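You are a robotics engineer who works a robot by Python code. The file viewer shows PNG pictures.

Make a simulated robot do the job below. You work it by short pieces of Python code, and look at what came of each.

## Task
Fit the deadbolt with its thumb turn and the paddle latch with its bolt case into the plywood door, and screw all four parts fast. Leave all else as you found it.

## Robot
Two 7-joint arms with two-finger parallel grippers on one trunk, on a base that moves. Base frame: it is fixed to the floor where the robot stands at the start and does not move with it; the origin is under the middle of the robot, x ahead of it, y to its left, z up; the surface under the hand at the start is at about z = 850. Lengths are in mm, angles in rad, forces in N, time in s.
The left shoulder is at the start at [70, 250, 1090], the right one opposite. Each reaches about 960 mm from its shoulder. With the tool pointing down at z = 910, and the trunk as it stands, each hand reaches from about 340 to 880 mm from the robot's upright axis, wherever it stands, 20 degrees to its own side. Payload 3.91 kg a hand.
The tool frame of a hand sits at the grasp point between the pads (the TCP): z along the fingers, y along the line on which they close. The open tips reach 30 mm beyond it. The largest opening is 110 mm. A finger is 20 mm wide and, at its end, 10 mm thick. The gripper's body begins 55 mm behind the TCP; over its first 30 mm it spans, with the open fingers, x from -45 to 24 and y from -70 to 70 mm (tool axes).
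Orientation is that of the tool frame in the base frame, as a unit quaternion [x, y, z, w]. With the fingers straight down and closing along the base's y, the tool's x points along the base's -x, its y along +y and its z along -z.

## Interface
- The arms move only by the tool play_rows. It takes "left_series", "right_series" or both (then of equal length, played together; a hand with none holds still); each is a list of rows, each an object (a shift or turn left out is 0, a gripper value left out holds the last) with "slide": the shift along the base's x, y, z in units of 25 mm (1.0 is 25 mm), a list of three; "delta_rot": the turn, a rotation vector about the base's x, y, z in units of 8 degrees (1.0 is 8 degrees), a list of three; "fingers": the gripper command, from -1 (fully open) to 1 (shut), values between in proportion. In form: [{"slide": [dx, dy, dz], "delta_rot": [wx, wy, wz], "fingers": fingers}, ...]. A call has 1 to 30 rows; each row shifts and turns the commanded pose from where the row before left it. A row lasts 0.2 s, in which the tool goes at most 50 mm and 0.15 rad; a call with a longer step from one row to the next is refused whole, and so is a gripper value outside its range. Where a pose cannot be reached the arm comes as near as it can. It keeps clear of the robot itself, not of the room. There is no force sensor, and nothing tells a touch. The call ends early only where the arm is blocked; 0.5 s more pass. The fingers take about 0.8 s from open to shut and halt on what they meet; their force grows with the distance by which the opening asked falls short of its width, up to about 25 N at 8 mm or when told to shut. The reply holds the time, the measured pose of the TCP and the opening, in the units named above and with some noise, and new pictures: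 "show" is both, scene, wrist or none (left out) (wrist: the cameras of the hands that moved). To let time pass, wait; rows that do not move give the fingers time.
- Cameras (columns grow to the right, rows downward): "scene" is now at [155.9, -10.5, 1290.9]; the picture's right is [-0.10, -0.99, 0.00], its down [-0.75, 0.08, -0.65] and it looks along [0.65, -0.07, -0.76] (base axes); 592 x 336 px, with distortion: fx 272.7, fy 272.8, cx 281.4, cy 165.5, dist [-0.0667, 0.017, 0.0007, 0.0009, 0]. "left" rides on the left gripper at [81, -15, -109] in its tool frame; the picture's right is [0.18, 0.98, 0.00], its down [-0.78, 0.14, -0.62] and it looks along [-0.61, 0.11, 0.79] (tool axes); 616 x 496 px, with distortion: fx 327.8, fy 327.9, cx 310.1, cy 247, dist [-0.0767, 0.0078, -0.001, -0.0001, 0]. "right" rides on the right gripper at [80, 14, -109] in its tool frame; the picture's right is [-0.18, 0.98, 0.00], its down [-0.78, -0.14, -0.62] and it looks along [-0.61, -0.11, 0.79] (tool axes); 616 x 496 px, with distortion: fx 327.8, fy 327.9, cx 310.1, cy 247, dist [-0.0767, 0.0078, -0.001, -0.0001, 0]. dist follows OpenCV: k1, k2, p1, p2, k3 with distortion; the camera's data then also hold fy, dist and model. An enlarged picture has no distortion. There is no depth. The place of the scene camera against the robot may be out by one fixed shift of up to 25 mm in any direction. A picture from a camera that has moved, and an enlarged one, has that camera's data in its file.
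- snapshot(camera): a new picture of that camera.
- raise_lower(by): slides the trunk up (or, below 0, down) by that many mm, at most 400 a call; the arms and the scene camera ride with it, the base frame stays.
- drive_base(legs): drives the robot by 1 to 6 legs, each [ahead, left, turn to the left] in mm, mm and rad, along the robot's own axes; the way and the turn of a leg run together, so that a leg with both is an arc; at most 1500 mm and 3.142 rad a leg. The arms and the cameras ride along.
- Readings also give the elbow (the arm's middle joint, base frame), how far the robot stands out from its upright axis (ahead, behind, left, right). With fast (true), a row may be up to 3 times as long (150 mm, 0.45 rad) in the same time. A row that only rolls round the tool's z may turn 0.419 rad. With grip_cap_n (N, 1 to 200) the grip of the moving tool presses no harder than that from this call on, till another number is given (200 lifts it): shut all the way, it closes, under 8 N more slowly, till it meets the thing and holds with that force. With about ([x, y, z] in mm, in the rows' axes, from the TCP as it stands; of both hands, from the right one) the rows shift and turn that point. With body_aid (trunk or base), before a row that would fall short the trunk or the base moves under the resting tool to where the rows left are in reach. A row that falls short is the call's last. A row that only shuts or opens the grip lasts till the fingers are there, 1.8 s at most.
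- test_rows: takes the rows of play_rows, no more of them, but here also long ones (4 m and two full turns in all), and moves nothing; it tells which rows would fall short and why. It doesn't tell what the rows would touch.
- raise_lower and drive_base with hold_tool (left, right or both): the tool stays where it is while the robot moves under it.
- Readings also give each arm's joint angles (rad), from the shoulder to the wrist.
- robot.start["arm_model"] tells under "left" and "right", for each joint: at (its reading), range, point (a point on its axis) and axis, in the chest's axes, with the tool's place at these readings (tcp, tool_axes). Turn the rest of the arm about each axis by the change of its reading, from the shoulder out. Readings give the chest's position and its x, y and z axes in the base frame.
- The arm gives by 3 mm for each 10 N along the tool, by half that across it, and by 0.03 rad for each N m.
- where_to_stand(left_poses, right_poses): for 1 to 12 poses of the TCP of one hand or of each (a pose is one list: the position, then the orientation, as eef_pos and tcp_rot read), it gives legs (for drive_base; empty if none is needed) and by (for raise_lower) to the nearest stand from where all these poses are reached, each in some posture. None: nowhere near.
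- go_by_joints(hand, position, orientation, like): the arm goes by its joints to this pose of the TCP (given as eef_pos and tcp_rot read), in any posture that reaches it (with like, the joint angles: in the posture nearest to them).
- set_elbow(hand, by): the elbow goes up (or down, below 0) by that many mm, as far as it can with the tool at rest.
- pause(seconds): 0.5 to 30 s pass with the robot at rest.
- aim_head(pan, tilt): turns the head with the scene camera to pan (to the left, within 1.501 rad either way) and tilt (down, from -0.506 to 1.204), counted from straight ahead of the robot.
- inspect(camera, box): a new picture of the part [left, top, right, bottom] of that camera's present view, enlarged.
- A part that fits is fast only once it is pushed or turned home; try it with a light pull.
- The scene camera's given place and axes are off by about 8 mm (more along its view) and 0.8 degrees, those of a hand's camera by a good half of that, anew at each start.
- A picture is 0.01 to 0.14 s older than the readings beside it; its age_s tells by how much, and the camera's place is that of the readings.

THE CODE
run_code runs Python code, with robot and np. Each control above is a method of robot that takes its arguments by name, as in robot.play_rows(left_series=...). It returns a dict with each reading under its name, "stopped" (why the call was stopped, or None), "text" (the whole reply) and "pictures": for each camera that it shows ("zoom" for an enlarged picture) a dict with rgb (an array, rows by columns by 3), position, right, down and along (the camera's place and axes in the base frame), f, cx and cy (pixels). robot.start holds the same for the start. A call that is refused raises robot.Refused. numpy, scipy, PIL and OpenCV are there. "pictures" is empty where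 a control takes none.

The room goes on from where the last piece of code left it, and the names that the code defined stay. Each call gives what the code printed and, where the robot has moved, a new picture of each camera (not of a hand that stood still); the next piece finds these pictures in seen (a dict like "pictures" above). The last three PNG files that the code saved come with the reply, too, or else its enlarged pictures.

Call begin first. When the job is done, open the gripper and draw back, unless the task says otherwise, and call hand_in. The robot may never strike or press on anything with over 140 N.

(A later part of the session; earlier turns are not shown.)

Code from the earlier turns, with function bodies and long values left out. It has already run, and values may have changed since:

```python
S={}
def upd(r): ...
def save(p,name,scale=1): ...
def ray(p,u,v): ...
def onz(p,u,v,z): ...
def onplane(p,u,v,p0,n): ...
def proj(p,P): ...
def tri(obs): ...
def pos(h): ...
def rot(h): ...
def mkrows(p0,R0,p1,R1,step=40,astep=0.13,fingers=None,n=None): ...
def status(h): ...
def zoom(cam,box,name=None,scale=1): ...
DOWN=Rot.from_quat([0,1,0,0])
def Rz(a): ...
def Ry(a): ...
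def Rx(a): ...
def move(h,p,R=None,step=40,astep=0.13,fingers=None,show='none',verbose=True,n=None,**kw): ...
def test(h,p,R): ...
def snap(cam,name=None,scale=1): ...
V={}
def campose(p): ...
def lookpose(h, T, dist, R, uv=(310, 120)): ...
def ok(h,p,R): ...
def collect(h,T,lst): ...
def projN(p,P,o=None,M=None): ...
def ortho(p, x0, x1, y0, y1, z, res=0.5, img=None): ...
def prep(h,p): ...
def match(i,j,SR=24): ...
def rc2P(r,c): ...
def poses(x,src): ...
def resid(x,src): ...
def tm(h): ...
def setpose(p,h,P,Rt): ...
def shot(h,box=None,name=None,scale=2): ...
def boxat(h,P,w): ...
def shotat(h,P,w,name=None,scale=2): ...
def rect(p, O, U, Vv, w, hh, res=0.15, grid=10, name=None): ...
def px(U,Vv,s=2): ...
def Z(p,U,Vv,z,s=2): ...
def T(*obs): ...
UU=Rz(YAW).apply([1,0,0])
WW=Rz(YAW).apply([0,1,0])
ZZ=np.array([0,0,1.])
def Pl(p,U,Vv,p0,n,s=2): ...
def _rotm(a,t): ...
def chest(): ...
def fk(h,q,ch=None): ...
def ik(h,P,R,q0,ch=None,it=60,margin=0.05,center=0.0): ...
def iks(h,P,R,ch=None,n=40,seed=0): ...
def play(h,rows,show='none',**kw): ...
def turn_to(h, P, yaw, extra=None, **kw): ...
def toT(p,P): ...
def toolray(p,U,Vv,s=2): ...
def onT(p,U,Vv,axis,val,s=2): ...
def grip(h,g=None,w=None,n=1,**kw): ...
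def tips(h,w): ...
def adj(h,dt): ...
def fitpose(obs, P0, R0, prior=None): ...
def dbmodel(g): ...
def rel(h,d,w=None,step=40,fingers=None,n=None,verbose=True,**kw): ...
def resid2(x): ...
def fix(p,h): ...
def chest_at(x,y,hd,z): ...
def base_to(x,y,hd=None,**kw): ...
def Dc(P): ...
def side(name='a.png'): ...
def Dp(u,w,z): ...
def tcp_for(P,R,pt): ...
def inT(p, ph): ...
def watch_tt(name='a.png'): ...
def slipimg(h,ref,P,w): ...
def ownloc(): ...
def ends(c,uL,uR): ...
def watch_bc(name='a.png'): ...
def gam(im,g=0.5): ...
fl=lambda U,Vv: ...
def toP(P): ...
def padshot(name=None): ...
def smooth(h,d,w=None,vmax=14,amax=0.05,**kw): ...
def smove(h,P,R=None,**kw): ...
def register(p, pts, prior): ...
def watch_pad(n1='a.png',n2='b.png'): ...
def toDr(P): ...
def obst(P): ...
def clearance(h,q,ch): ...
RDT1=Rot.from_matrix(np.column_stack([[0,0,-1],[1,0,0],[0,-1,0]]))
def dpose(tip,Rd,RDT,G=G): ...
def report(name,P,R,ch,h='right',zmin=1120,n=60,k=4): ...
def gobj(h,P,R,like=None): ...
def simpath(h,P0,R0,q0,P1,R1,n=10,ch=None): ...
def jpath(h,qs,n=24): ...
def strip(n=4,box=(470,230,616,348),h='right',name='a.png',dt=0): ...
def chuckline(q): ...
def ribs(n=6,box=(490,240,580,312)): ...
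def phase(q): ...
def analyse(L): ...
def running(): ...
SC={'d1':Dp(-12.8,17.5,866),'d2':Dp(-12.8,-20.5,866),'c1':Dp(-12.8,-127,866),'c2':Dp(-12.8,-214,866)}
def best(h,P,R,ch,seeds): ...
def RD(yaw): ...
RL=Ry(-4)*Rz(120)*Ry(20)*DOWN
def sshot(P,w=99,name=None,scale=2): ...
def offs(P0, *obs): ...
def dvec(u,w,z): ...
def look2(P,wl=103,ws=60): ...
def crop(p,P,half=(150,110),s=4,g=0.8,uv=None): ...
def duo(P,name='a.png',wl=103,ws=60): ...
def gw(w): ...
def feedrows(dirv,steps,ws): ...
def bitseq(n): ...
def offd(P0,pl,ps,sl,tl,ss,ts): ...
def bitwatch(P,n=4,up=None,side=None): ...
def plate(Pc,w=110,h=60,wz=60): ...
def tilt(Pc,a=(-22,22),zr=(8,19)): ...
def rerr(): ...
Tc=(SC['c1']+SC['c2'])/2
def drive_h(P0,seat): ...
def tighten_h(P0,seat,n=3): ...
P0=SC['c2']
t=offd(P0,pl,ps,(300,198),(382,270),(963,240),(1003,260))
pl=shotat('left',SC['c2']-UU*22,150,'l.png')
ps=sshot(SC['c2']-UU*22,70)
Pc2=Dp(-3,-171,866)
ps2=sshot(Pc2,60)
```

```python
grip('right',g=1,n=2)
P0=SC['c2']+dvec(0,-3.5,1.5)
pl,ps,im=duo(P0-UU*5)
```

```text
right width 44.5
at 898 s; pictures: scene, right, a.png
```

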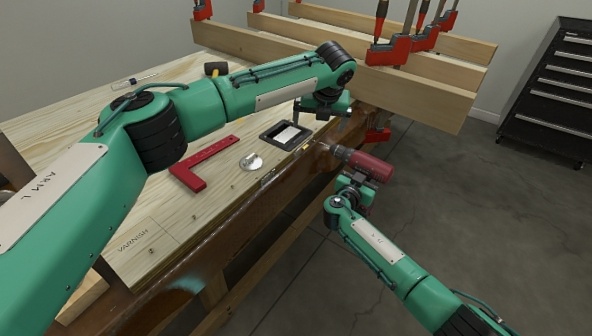

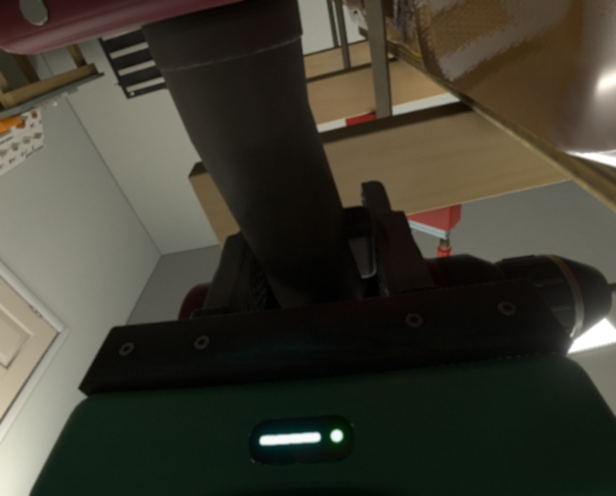

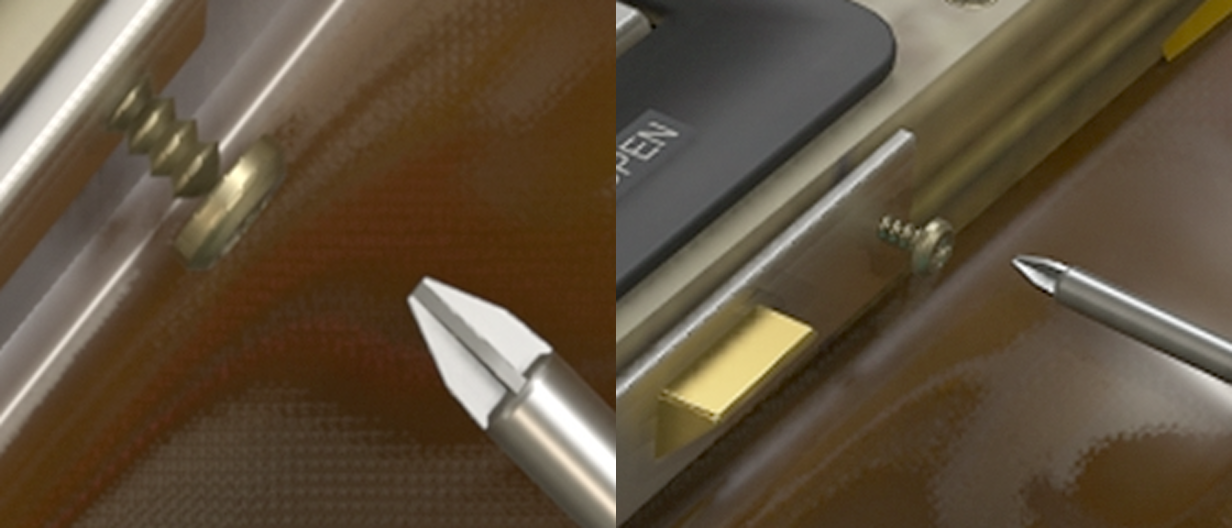

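```python
t=offd(P0,pl,ps,(246,217),(417,287),(941,249),(1013,262))
smooth('right',dvec(-t[0]-3,-t[1],-t[2]),vmax=3)
pl,ps,im=duo(P0-UU*1)
```

```text
offset [-10.22  -4.04  -0.24] res 0.34
right at [ 159.3 -927.6  820.5] w 44.5
at 902 s; pictures: scene, right, a.png
```

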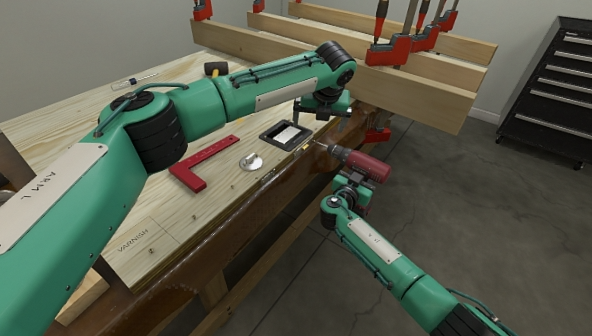

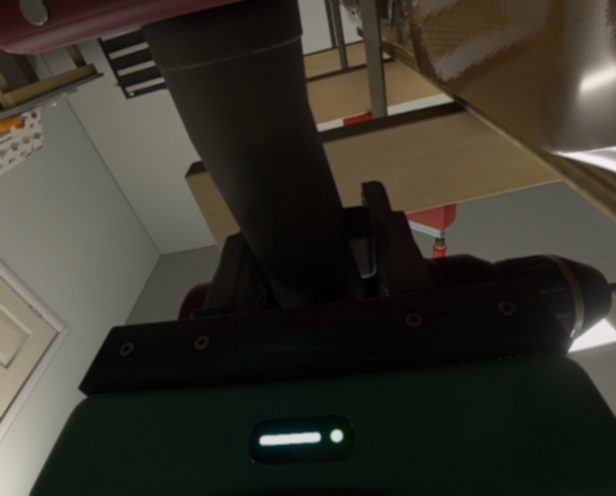

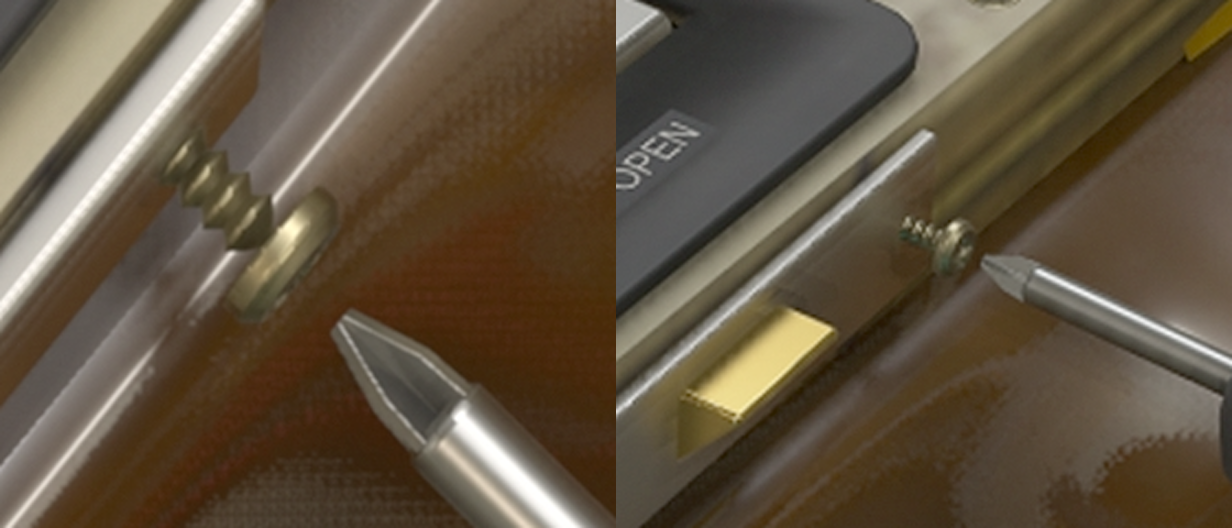

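```python
t=offd(P0,pl,ps,(300,268),(341,318),(963,249),(983,263))
smooth('right',dvec(-t[0]-1.0,-t[1],-t[2]),vmax=2)
pl,ps,im=duo(P0-UU*1)
```

```text
offset [-3.64  0.25 -0.83] res 0.25
right at [ 162.3 -927.   821. ] w 44.5
at 905 s; pictures: scene, a.png
```

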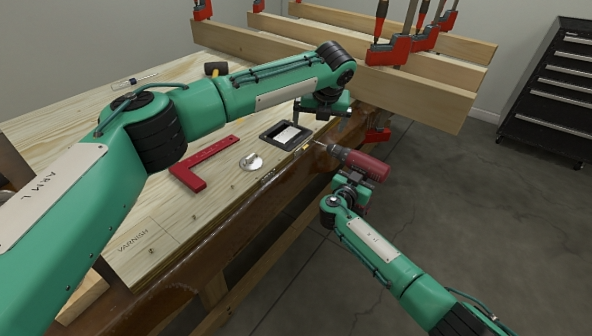

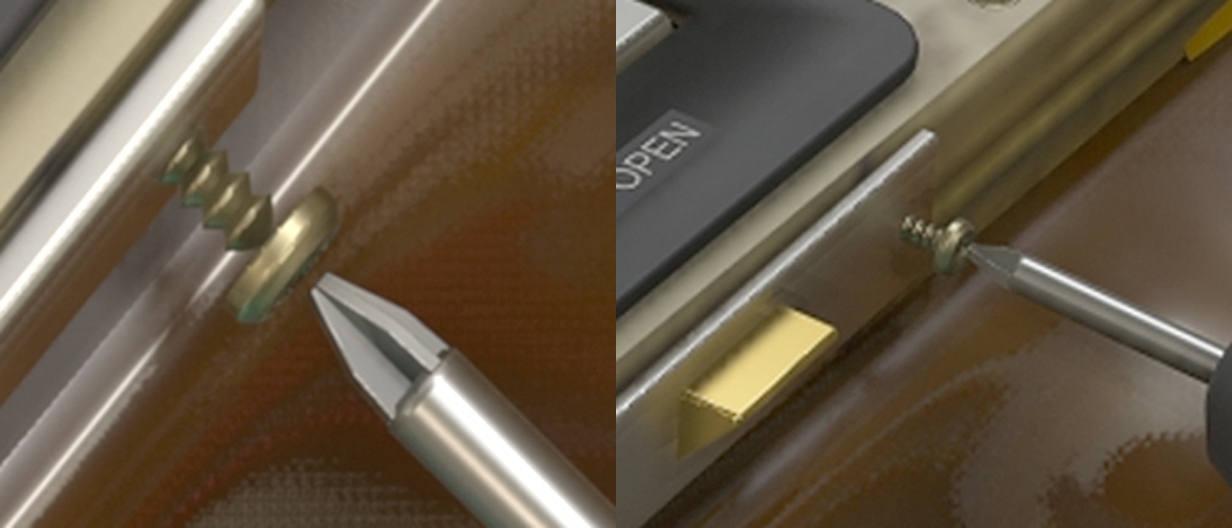

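```python
r=play('right',[{'slide':list(dvec(2.5,0.1,-0.2)/25)}]*2); print(pos('right'),rerr())
L=bitwatch(P0+UU*3,2)
pl,ps,im=duo(P0+UU*2)
save(np.hstack([gam(rect(q,P0+UU*1,-WW,UU,18,26,res=0.06,grid=0),0.8) for q in L]),'b.png')
```

```text
[ 165.6 -927.4  820.4] [-0.3  -0.1   0.15]
at 908 s; pictures: scene, right, a.png, b.png
```

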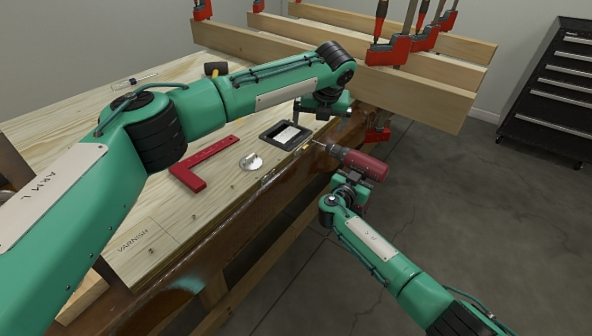

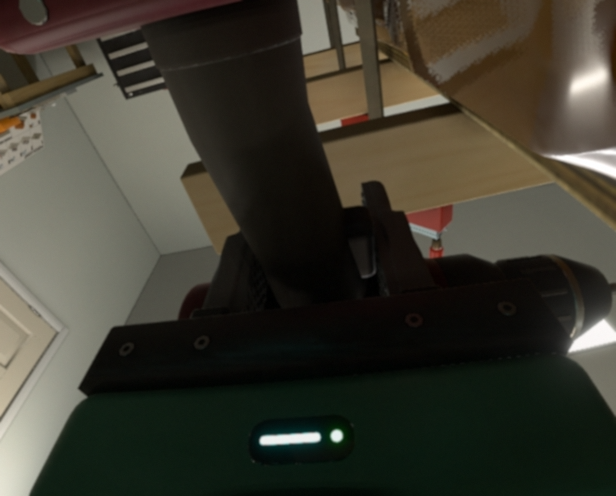

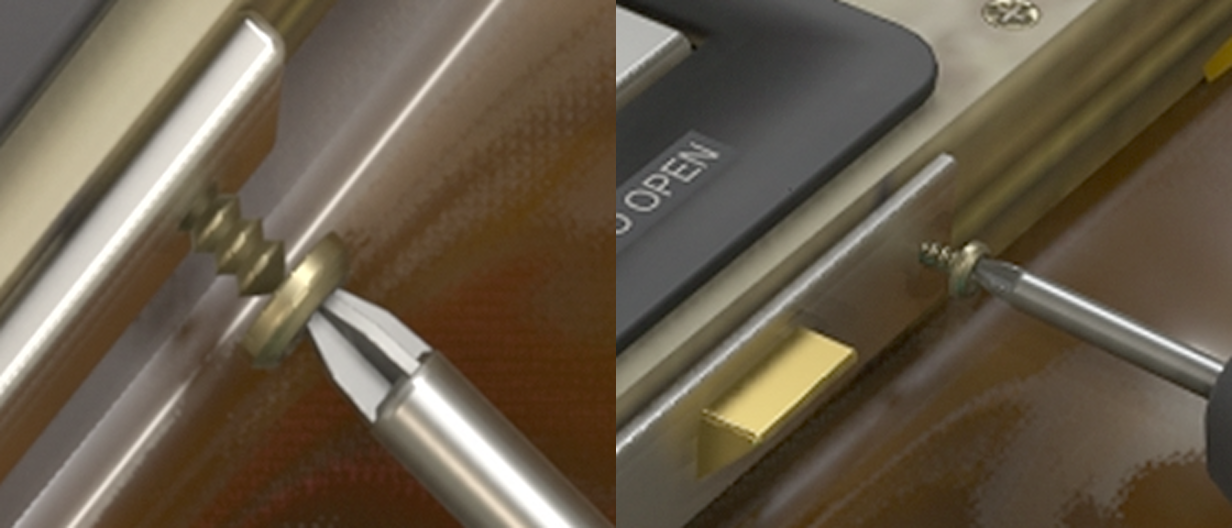

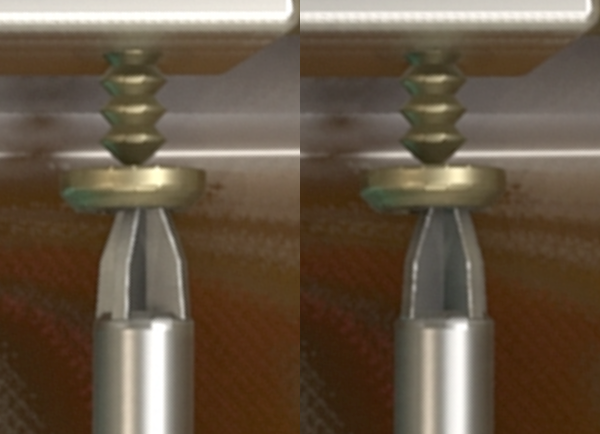

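```python
r=play('right',[{'slide':list(dvec(s,0,-0.25)/25)} for s in (2.5,2.5,2.2,1.8,1.0)]); print(pos('right'),S['right_width'],rerr())
L=bitwatch(P0+UU*5,4)
r=play('right',feedrows(UU,[-0.5,-1,0],[54,54,54])); print(pos('right'),S['right_width'],S['t'],running())
L+=bitwatch(P0+UU*5,1)
save(np.hstack([gam(rect(q,P0+UU*5,-WW,UU,14,26,res=0.06,grid=0),0.8) for q in L]),'b.png')
pl,ps,im=duo(P0+UU*4)
```

```text
[ 173.8 -929.7  819. ] 45.0 [-1.1   0.14  0.02]
[ 176.7 -927.7  821.2] 56.5 912.8 False
at 913 s; pictures: scene, right, b.png, a.png
```

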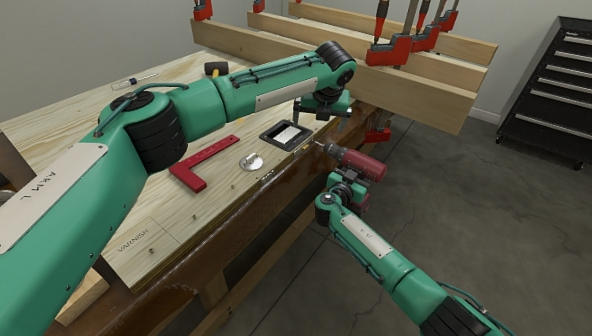

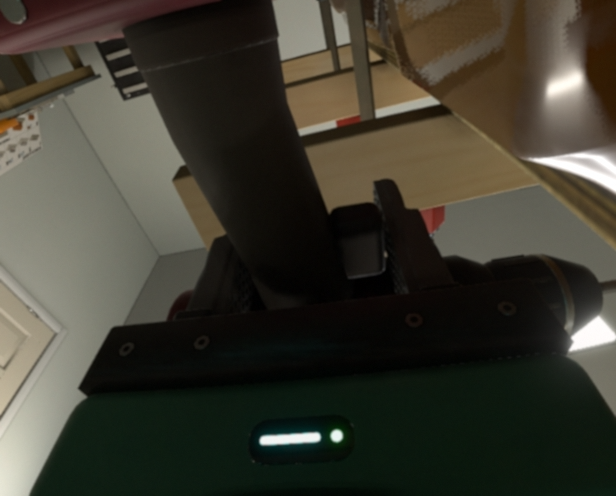

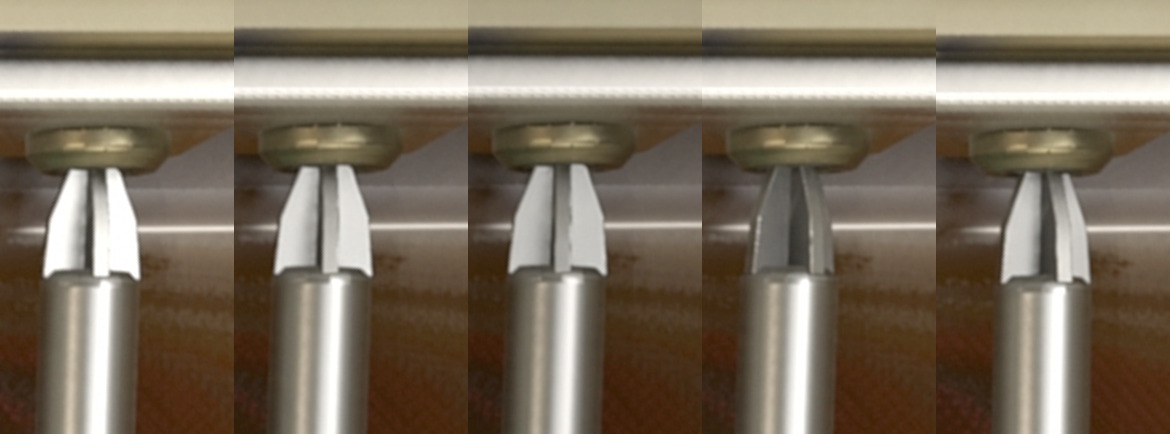

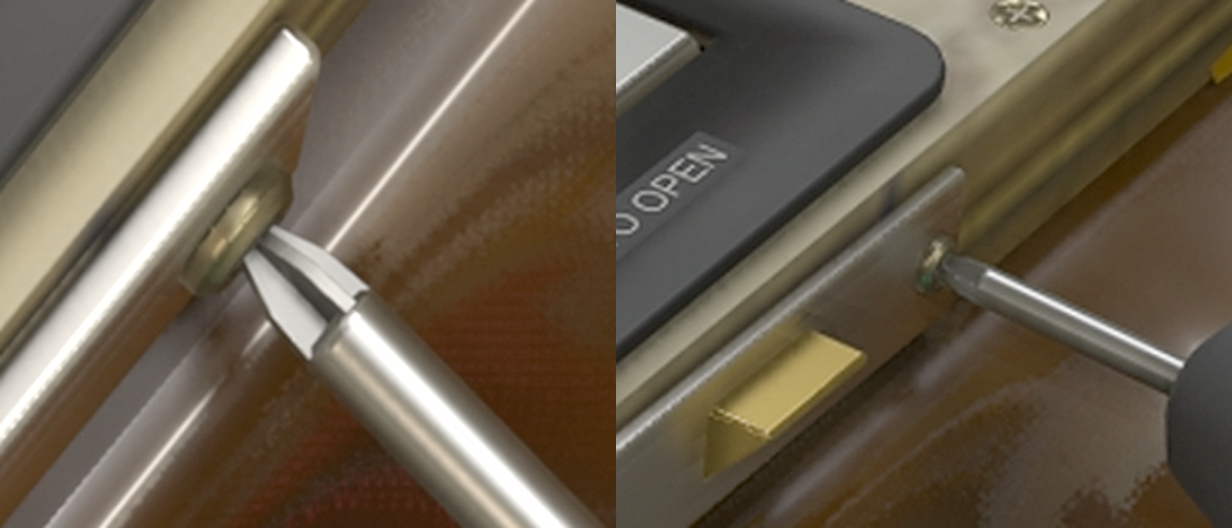

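```python
def plate2(): 
    ps2=sshot(Pc2,60); return gam(rect(ps2,Pc2,-WW,ZZ,150,50,res=0.125,grid=5),0.7)
a=plate2()
smooth('right',dvec(-2.5,0,0),vmax=2); grip('right',w=50.5,n=3); print(running())
smooth('right',dvec(0,0,5),vmax=2); print(rerr()); b=plate2()
smooth('right',dvec(0,0,4),vmax=2); print(rerr()); c=plate2()
save(np.vstack([a,b,c]),'b.png')
```

```text
right at [ 174.7 -928.6  820.2] w 56.5
right width 52.9
False
right at [ 174.2 -927.5  826.4] w 52.9
[-0.12  0.07  0.09]
right at [ 173.9 -928.1  830.8] w 52.9
[ 0.16 -0.22  0.27]
at 918 s; pictures: scene, right, b.png
```

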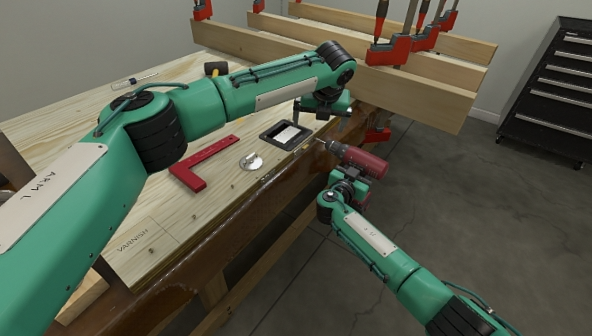

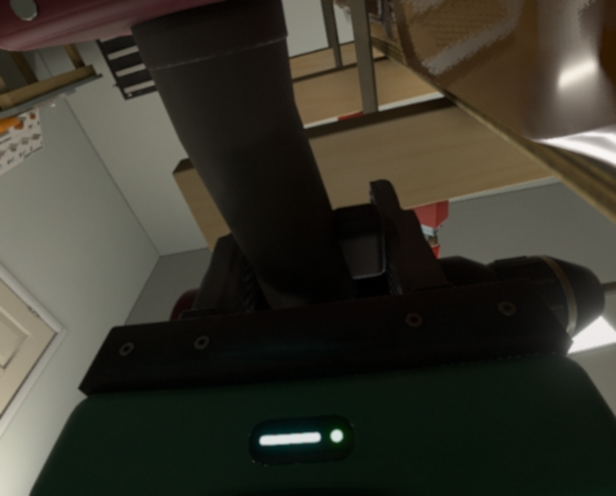

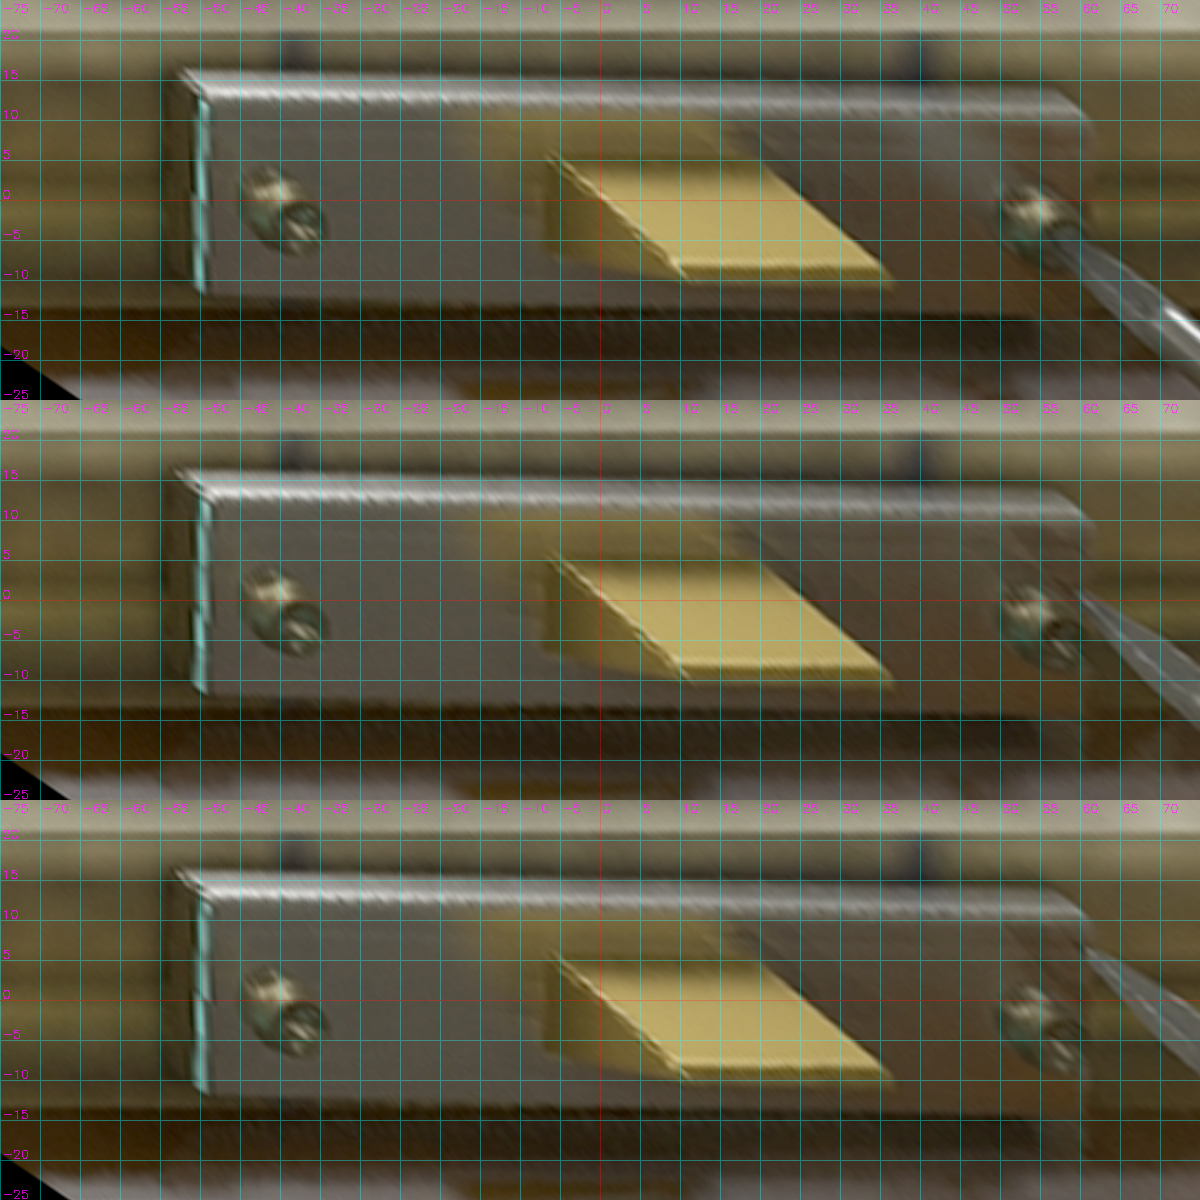

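```python
smooth('right',dvec(-40,0,0),vmax=8)
pl=shotat('left',Tc,200,'l.png')
Rpark=Rz(-55-49)*Ry(-30)*DOWN; print(Rpark.as_matrix().T.round(2))
ch=chest()
Pl1=np.array([300,-650,1090.]); Pl2=np.array([280,-470,1090.])
q=simpath('left',pos('left'),rot('left'),S['left_joint angles'],Pl1,RL,n=10,ch=ch)
q=simpath('left',Pl1,RL,q,Pl2,Rpark,n=20,ch=ch)
Pr1=np.array([20,-880,900.]); Pr2=np.array([-47,-861,1085.])
q=simpath('right',pos('right'),rot('right'),S['right_joint angles'],Pr1,RD(0),n=10,ch=ch)
q=simpath('right',Pr1,RD(0),q,Pr2,RD(6),n=10,ch=ch)
smove('right',Pr1,RD(0),vmax=14,amax=0.03); smove('right',Pr2,RD(6),vmax=16,amax=0.03); print(running())
upd(robot.raise_lower(by=80)); print(S['chest position'])
smove('left',Pl1+[0,0,80],RL,vmax=30); print(S['left_elbow'])
smove('left',Pl2+[0,0,80],Rpark,vmax=25,amax=0.11); print(S['left_elbow'],S['left_joint angles'])
```

```text
right at [ 133.5 -928.4  831.6] w 52.9
[[ 0.21  0.84 -0.5 ]
 [ 0.97 -0.24  0.  ]
 [-0.12 -0.49 -0.87]]
end q [ 1.66  0.53 -1.41  1.75  1.29 -1.7  -1.92] elbow [ 493. -319. 1194.] min clear 126 margin 0.31
end q [ 1.39  1.   -1.04  2.35  1.46 -1.48  0.61] elbow [ 563. -145. 1130.] min clear 154 margin 0.16
end q [ 0.59  0.46 -0.88  1.66 -0.8  -1.29  1.43] elbow [-330. -575.  864.] min clear 139 margin 0.59
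end q [ 0.71  0.69 -0.71  2.08 -0.4  -1.37  1.1 ] elbow [-398. -615.  929.] min clear 254 margin 0.43
right at [  21.4 -878.6  902.1] w 52.9
right at [ -47.1 -861.1 1086. ] w 52.9
False
[-85.3, -140.4, 1240.6]
left at [ 299.7 -649.3 1172.3] w 110.0
[492.1, -310.2, 1279.5]
left at [ 280.9 -469.6 1169.4] w 110.0
[561.8, -136.2, 1219.3] [1.415, 1.012, -1.082, 2.36, 1.461, -1.447, 0.613]
at 943 s; pictures: scene, right, left, l.png
```

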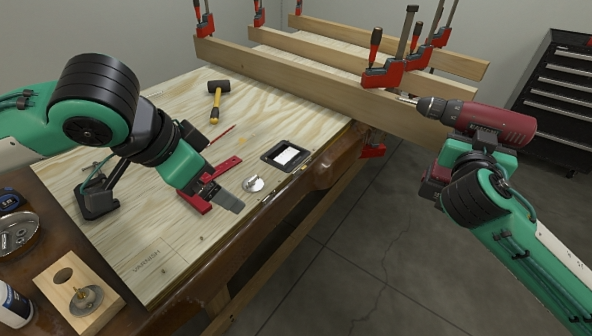

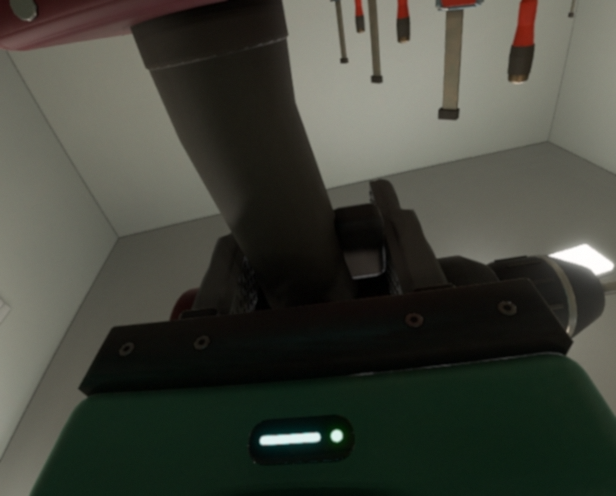

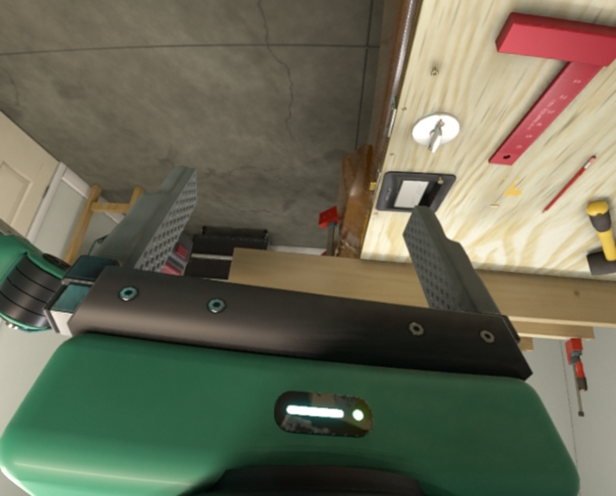

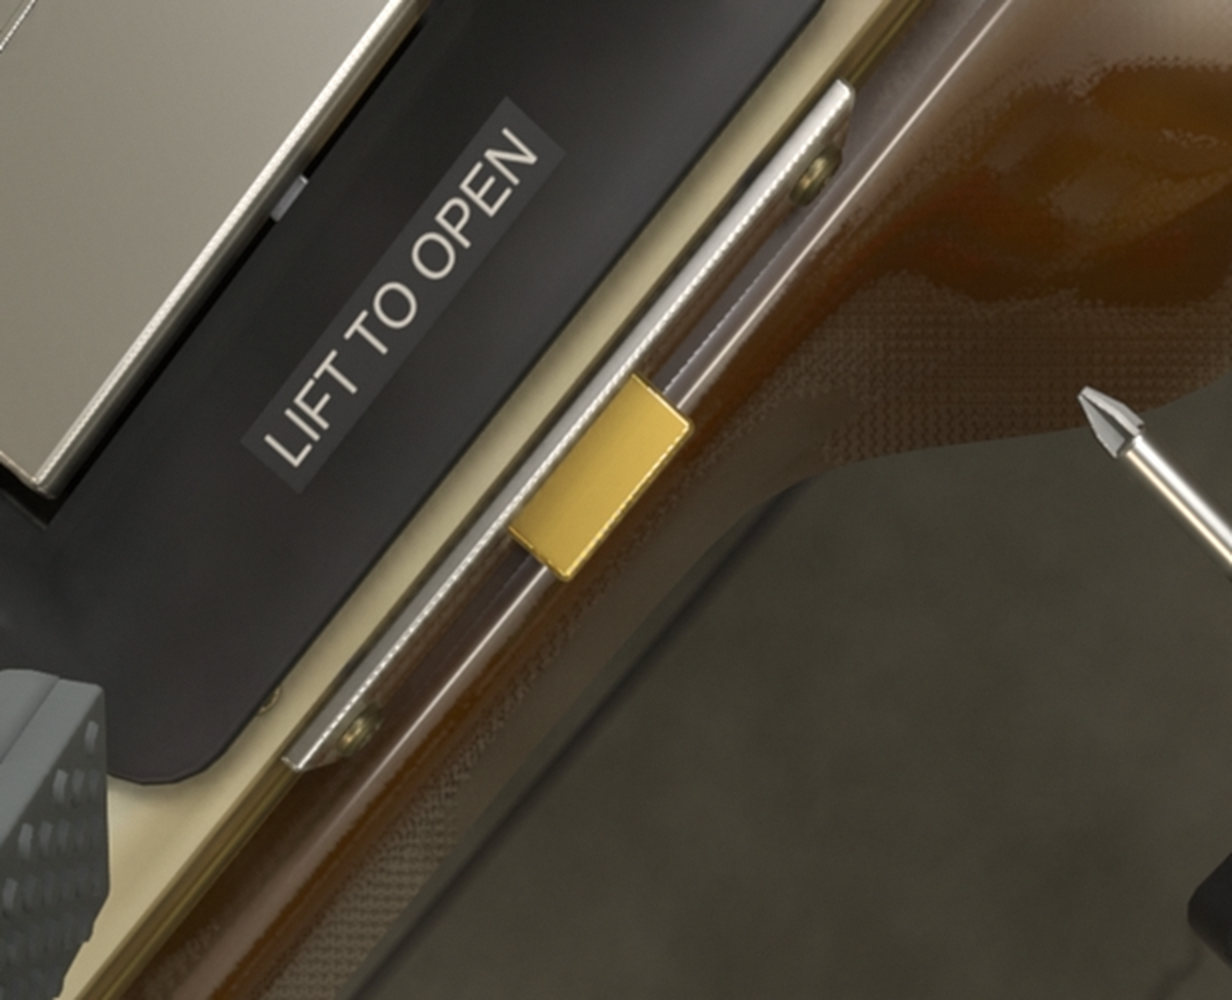

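```python
SC.update({'t1':Dp(60,23,899),'t2':Dp(60,-26,899),'p1':Dp(99,-110.5,898.5),'p2':Dp(99,-232,898.5)})
GV=np.array([-171.5,-8,-39.])
def RV(yaw): return Rz(yaw)*Ry(90)
for base in [(-158,-409,-0.247,1245),(-158,-409,-0.247,1180),(-200,-409,-0.1,1200)]:
  ch=chest_at(*base); print(base)
  for yaw in (100,115,130):
    s=''
    for k in ('t1','p2'):
        P,R=dpose(SC[k],RV(yaw),RDT1,GV)
        m,q=best('right',P,R,ch,[[1.2,1.1,-1.4,1.5,0.45,0.45,-0.5],[1.2,1.1,-1.4,1.5,0.45,0.45,2.5],[0.9,1.0,-1.0,1.6,0.9,0.6,-0.9]])
        s+=' | %s m %.2f cl %.0f %s el %s'%(k,m,clearance('right',q,ch),q.round(2),fk('right',q,ch)[2][3].round())
    print(yaw,s)
```

```text
(-158, -409, -0.247, 1245)
100  | t1 m 0.48 cl 114 [ 1.3   0.92 -1.74  2.03 -0.6  -0.79  0.38] el [   14. -1026.  1173.] | p2 m 0.94 cl 85 [ 0.57  1.   -0.62  1.58 -0.87  0.1   0.4 ] el [  -98. -1021.  1064.]
115  | t1 m 0.58 cl 98 [ 0.96  0.94 -1.29  1.93 -0.67 -0.29  0.28] el [  -24. -1022.  1107.] | p2 m 1.11 cl 98 [ 1.14  1.11 -1.41  1.4   0.41  0.46 -0.61] el [  -62. -1050.  1166.]
130  | t1 m 0.72 cl 102 [ 0.81  0.87 -1.02  1.8  -0.65  0.16  0.19] el [  -26. -1005.  1068.] | p2 m 1.15 cl 64 [ 0.85  0.92 -0.83  1.18 -0.4   0.84 -0.04] el [  -34. -1018.  1090.]
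(-158, -409, -0.247, 1180)
100  | t1 m 0.41 cl 114 [ 1.69  0.9  -2.04  2.1  -0.47 -0.85  0.49] el [   29. -1025.  1203.] | p2 m 0.87 cl 60 [ 0.86  1.14 -0.92  1.64 -0.96  0.02  0.69] el [  -96. -1049.  1071.]
115  | t1 m 0.51 cl 91 [ 1.31  0.99 -1.56  2.   -0.55 -0.36  0.36] el [   -9. -1038.  1120.] | p2 m 1.05 cl 78 [ 1.3   1.15 -1.48  1.46  0.32  0.4  -0.44] el [  -69. -1057.  1134.]
130  | t1 m 0.65 cl 82 [ 1.04  0.94 -1.19  1.86 -0.68  0.1   0.39] el [  -14. -1025.  1063.] | p2 m 1.20 cl 64 [ 0.95  0.98 -0.85  1.25 -0.43  0.8   0.09] el [  -36. -1030.  1054.]
(-200, -409, -0.1, 1200)
100  | t1 m 0.44 cl 114 [ 0.38  0.7  -0.4   2.07  0.1  -0.61 -0.88] el [ -47. -928.  920.] | p2 m 0.91 cl 81 [ 0.4   1.08 -0.32  1.6  -1.41  0.16  0.97] el [  -96. -1022.  1030.]
115  | t1 m 0.55 cl 104 [ 1.22  1.12 -1.51  1.97 -0.7  -0.36  0.49] el [  -11. -1032.  1137.] | p2 m 1.09 cl 94 [ 1.18  1.27 -1.41  1.43  0.42  0.44 -0.54] el [  -65. -1052.  1152.]
130  | t1 m 0.69 cl 92 [ 0.84  1.04 -0.97  1.83 -0.64  0.13  0.29] el [  -20. -1016.  1064.] | p2 m 1.17 cl 64 [ 0.85  1.1  -0.81  1.21 -0.3   0.81 -0.03] el [  -36. -1028.  1083.]
at 943 s; pictures: none, as the robot has not moved
```

```python
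r=upd(robot.drive_base(legs=[[0,0,float(-0.247-S['robot x, y, heading'][2])]])); print(S['robot x, y, heading'],pos('right'))
base_to(-158,-409,-0.247)
status('right'); status('left'); print(running())
r=upd(robot.aim_head(pan=-0.45,tilt=0.8))
ch=chest(); q=np.array(S['right_joint angles']); P0_=pos('right'); R0_=rot('right')
way=[(np.array([430,-800,1190.]),RD(80)),(np.array([430,-760,1190.]),Rz(88)*Ry(90)*RDT1),dpose(SC['t1']+ZZ*20,RV(88),RDT1,GV),dpose(SC['t2']+ZZ*20,RV(88),RDT1,GV),dpose(SC['p1']+ZZ*20,RV(78),RDT1,GV),dpose(SC['p2']+ZZ*20,RV(70),RDT1,GV)]
for P1,R1 in way:
    q=simpath('right',P0_,R0_,q,P1,R1,n=20,ch=ch); P0_,R0_=P1,R1
```

```text
[-86.8, -128.0, -0.25] [ 490.6 -576.6 1164.9]
base [-160.0, -412.1, -0.248] chest [-151.4, -415.2, 1245.6]
right pos [ 420.  -858.4 1164.2] x [-0.  0. -1.] z [ 0.82 -0.57 -0.  ] w 52.6 q [0.709, 0.696, -0.719, 2.084, -0.394, -1.372, 1.115]
left pos [ 338.  -354.1 1170. ] x [-0.49  0.71 -0.5 ] z [ 0.28 -0.41 -0.87] w 110.0 q [1.415, 1.012, -1.082, 2.36, 1.461, -1.449, 0.611]
False
end q [ 0.75  0.8  -0.73  2.14 -0.1  -1.01  1.06] elbow [ -14. -991. 1044.] min clear 115 margin 0.38
end q [ 1.17  0.95 -1.26  2.15 -0.13 -0.95 -0.13] elbow [   -1. -1033.  1155.] min clear 100 margin 0.36
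end q [ 0.98  0.86 -1.33  2.12 -0.43 -1.   -0.01] elbow [    6. -1009.  1094.] min clear 107 margin 0.36
end q [ 0.97  0.96 -1.3   2.1  -0.44 -0.88  0.05] elbow [  -28. -1030.  1112.] min clear 92 margin 0.40
end q [ 0.99  0.99 -1.27  1.96 -0.41 -0.89  0.08] elbow [  -36. -1036.  1121.] min clear 90 margin 0.42
end q [ 0.97  1.12 -1.23  1.84 -0.42 -0.8   0.18] elbow [  -79. -1053.  1143.] min clear 86 margin 0.56
at 949 s; pictures: scene, right, left
```

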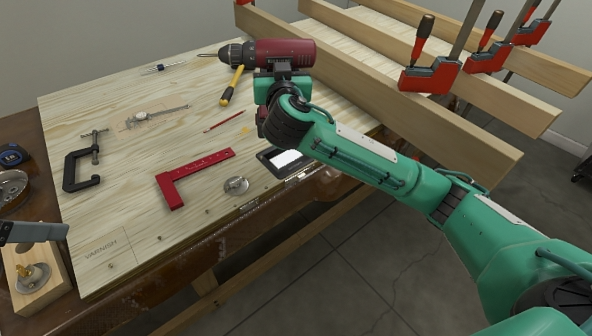

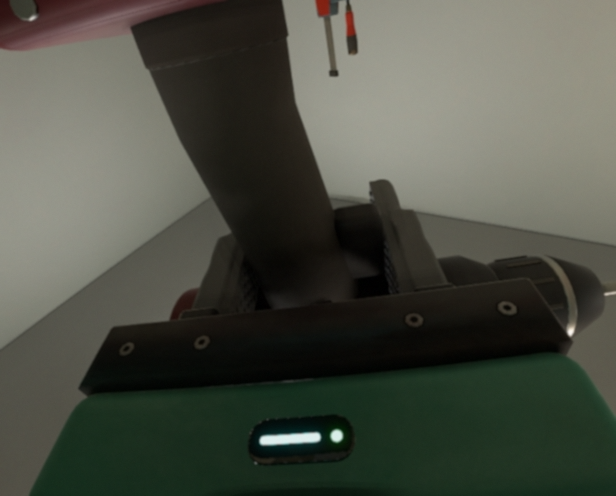

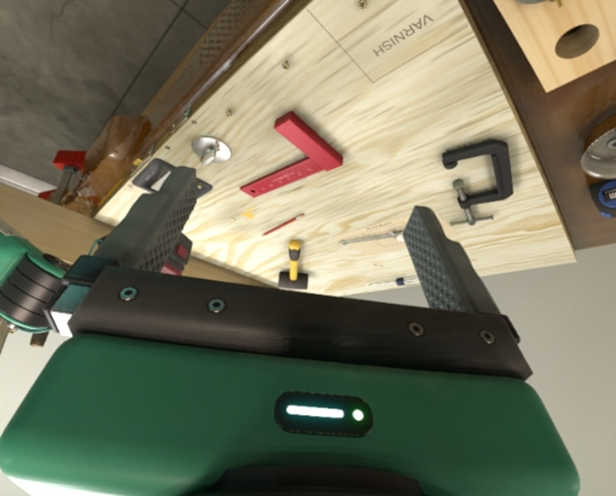

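```python
ql=np.array(S['left_joint angles'])
for a in (-110,-120,-130,-140):
  for b in (35,45,55):
    R=Rz(a)*Ry(-b)*DOWN; s=''
    for k in ('t1','p2'):
        P=lookpose('left',SC[k],300,R,(310,105)); m,q=best('left',P,R,ch,[ql,[1.6,0.6,-1.5,1.6,1.4,-1.6,0.3]])
        cam=P+R.apply([81,-15,-109]); d=(SC[k]-cam)/300
        s+=' | m %.2f'%m+(' %s P%s el%s'%(q.round(1),P.round(),fk('left',q,ch)[2][3].round()) if q is not None else '')
    print(a,b,d.round(2),s)
```

```text
-110 35 [-0.22 -0.73 -0.65]  | m 0.81 [ 1.4  0.4 -1.3  1.5  1.7 -1.2 -0.7] P[ 450. -591. 1051.] el[ 364. -141. 1168.] | m -1.00
-110 45 [-0.25 -0.82 -0.51]  | m 0.89 [ 1.3  0.5 -1.3  1.5  1.8 -1.1 -0.8] P[ 459. -568. 1032.] el[ 350. -106. 1137.] | m 0.09 [ 1.4 -0.3 -1.2  0.4  1.8 -1.2 -1.1] P[ 488. -824. 1031.] el[ 297. -413. 1179.]
-110 55 [-0.28 -0.89 -0.35]  | m 0.93 [ 1.1  0.5 -1.2  1.5  1.9 -1.1 -1. ] P[ 466. -548. 1008.] el[ 329.  -84. 1093.] | m 0.20 [ 1.3 -0.2 -1.2  0.5  1.9 -1.1 -1.2] P[ 495. -804. 1008.] el[ 311. -374. 1139.]
-120 35 [-0.34 -0.68 -0.65]  | m 0.70 [ 1.4  0.3 -1.3  1.3  1.8 -1.3 -0.9] P[ 466. -598. 1051.] el[ 366. -169. 1169.] | m -1.00
-120 45 [-0.39 -0.77 -0.51]  | m 0.76 [ 1.3  0.4 -1.3  1.3  1.9 -1.3 -1.1] P[ 478. -577. 1032.] el[ 357. -143. 1140.] | m -1.00
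-120 55 [-0.43 -0.83 -0.35]  | m 0.78 [ 1.2  0.4 -1.2  1.2  2.1 -1.2 -1.3] P[ 489. -559. 1008.] el[ 345. -127. 1108.] | m -1.00
-130 35 [-0.45 -0.61 -0.65]  | m 0.58 [ 1.4  0.2 -1.3  1.1  1.9 -1.4 -1.2] P[ 480. -609. 1051.] el[ 367. -204. 1175.] | m -1.00
-130 45 [-0.52 -0.69 -0.51]  | m 0.59 [ 1.3  0.3 -1.3  1.1  2.  -1.4 -1.3] P[ 496. -589. 1032.] el[ 361. -189. 1147.] | m -1.00
-130 55 [-0.57 -0.75 -0.35]  | m 0.56 [ 1.2  0.3 -1.2  1.   2.1 -1.4 -1.5] P[ 509. -573. 1008.] el[ 354. -186. 1120.] | m -1.00
-140 35 [-0.55 -0.52 -0.65]  | m 0.45 [ 1.4  0.1 -1.3  0.9  1.9 -1.6 -1.4] P[ 492. -621. 1051.] el[ 364. -247. 1183.] | m -1.00
-140 45 [-0.63 -0.59 -0.51]  | m 0.41 [ 1.3  0.1 -1.3  0.8  2.  -1.6 -1.6] P[ 511. -605. 1032.] el[ 360. -248. 1162.] | m -1.00
-140 55 [-0.69 -0.64 -0.35]  | m 0.33 [ 1.3  0.1 -1.2  0.6  2.1 -1.7 -1.7] P[ 527. -591. 1008.] el[ 353. -267. 1146.] | m -1.00
at 949 s; pictures: none, as the robot has not moved
```

```python
RLv=Rz(-130)*Ry(-45)*DOWN; Tt=Dp(60,-1.5,897)
PLv=lookpose('left',Tt,300,RLv,(310,105)); print(PLv)
q=simpath('left',pos('left'),rot('left'),S['left_joint angles'],PLv,RLv,n=20,ch=ch)
smove('left',PLv,RLv,vmax=22,amax=0.09); print(S['left_joint angles'],S['left_elbow'])
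pl=shotat('left',Tt,110,'l.png'); ps=sshot(Tt,70,'s.png'); V['tt0l']=pl; V['tt0s']=ps
```

```text
[ 494.82 -613.96 1029.63]
end q [ 1.25  0.2  -1.15  1.01  1.87 -1.47 -1.3 ] elbow [ 355. -219. 1129.] min clear 123 margin 0.20
left at [ 494.  -614.9 1030. ] w 110.0
[1.244, 0.208, -1.127, 1.04, 1.852, -1.478, -1.279] [351.4, -216.1, 1126.6]
at 954 s; pictures: scene, right, left, l.png, s.png
```

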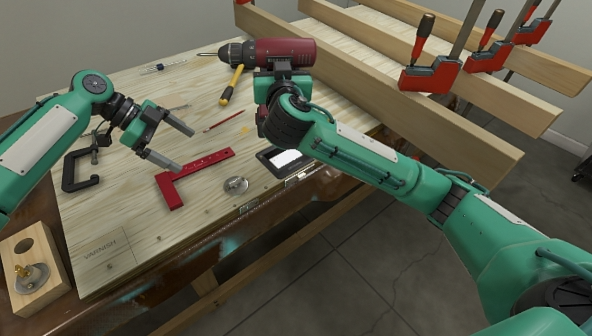

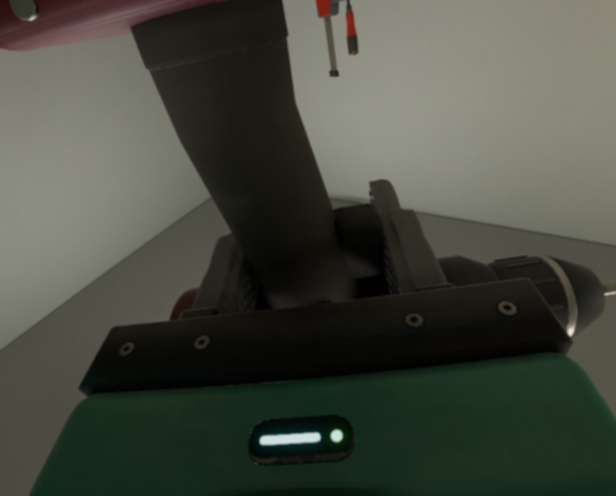

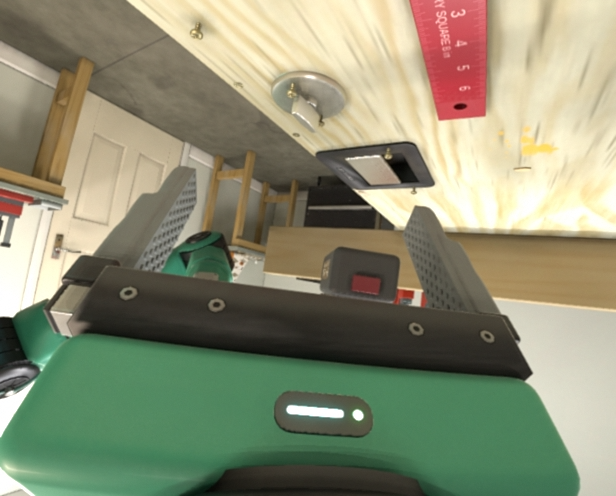

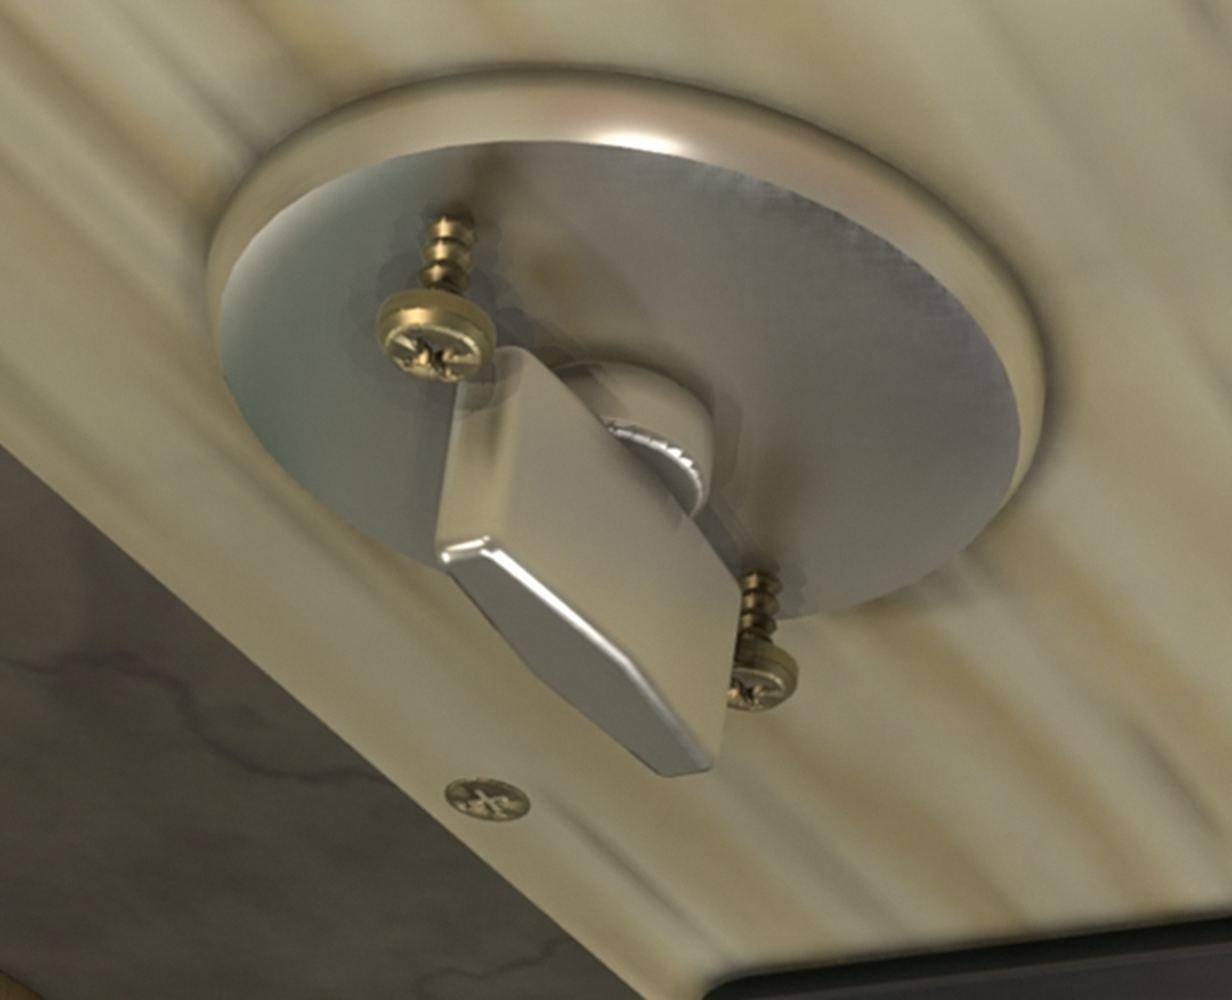

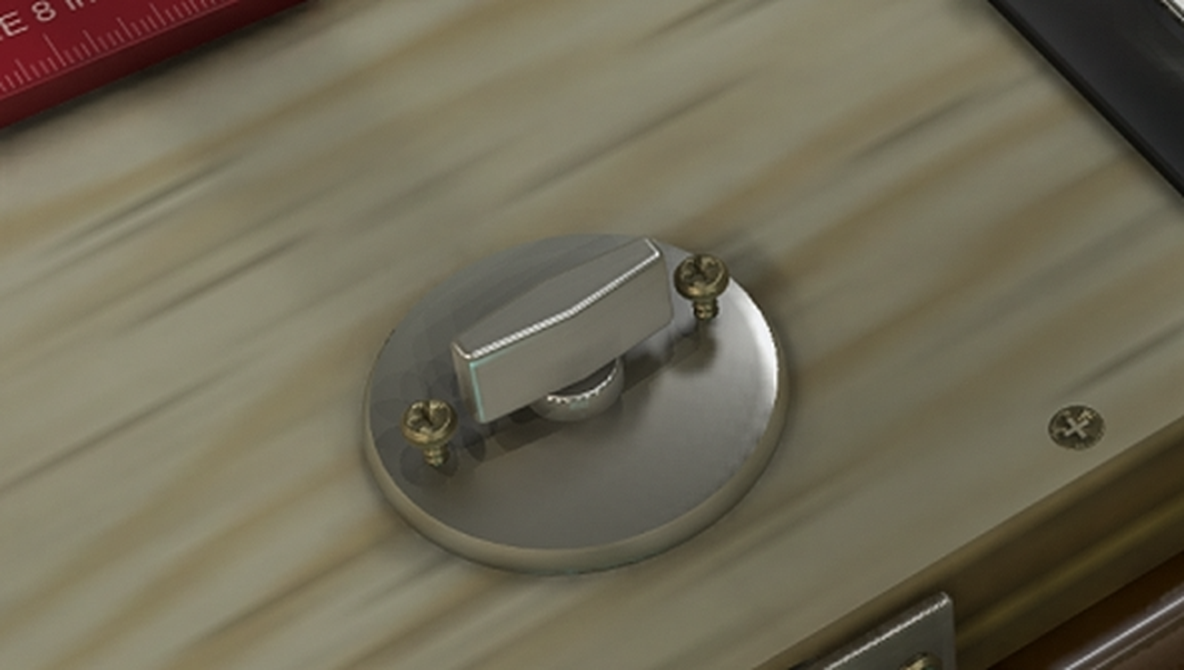

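```python
smove('right',np.array([430,-860,1190.]),RD(80),vmax=14,amax=0.05)
grip('right',g=1,n=2); pa=shot('right')
smove('right',np.array([430,-850,1190.]),Rz(84)*Ry(45)*RDT1,vmax=14,amax=0.1); pb=shot('right')
smove('right',np.array([425,-830,1170.]),RV(88)*RDT1,vmax=14,amax=0.1); pc=shot('right')
print(S['right_joint angles'],S['right_elbow'],np.degrees((rot('right')*(RV(88)*RDT1).inv()).as_rotvec()))
save(np.hstack([gam(p_['rgb'],0.6)[:360] for p_ in (pa,pc)]),'a.png')
```

```text
right at [ 430.4 -859.8 1188.4] w 52.4
right width 44.7
right at [ 429.6 -850.  1190.2] w 44.6
right at [ 425.3 -830.6 1170. ] w 44.6
[1.07, 1.089, -1.18, 2.114, -0.157, -0.761, -0.094] [-57.7, -1051.8, 1154.1] [0.12 0.23 0.05]
at 966 s; pictures: scene, right, a.png
```

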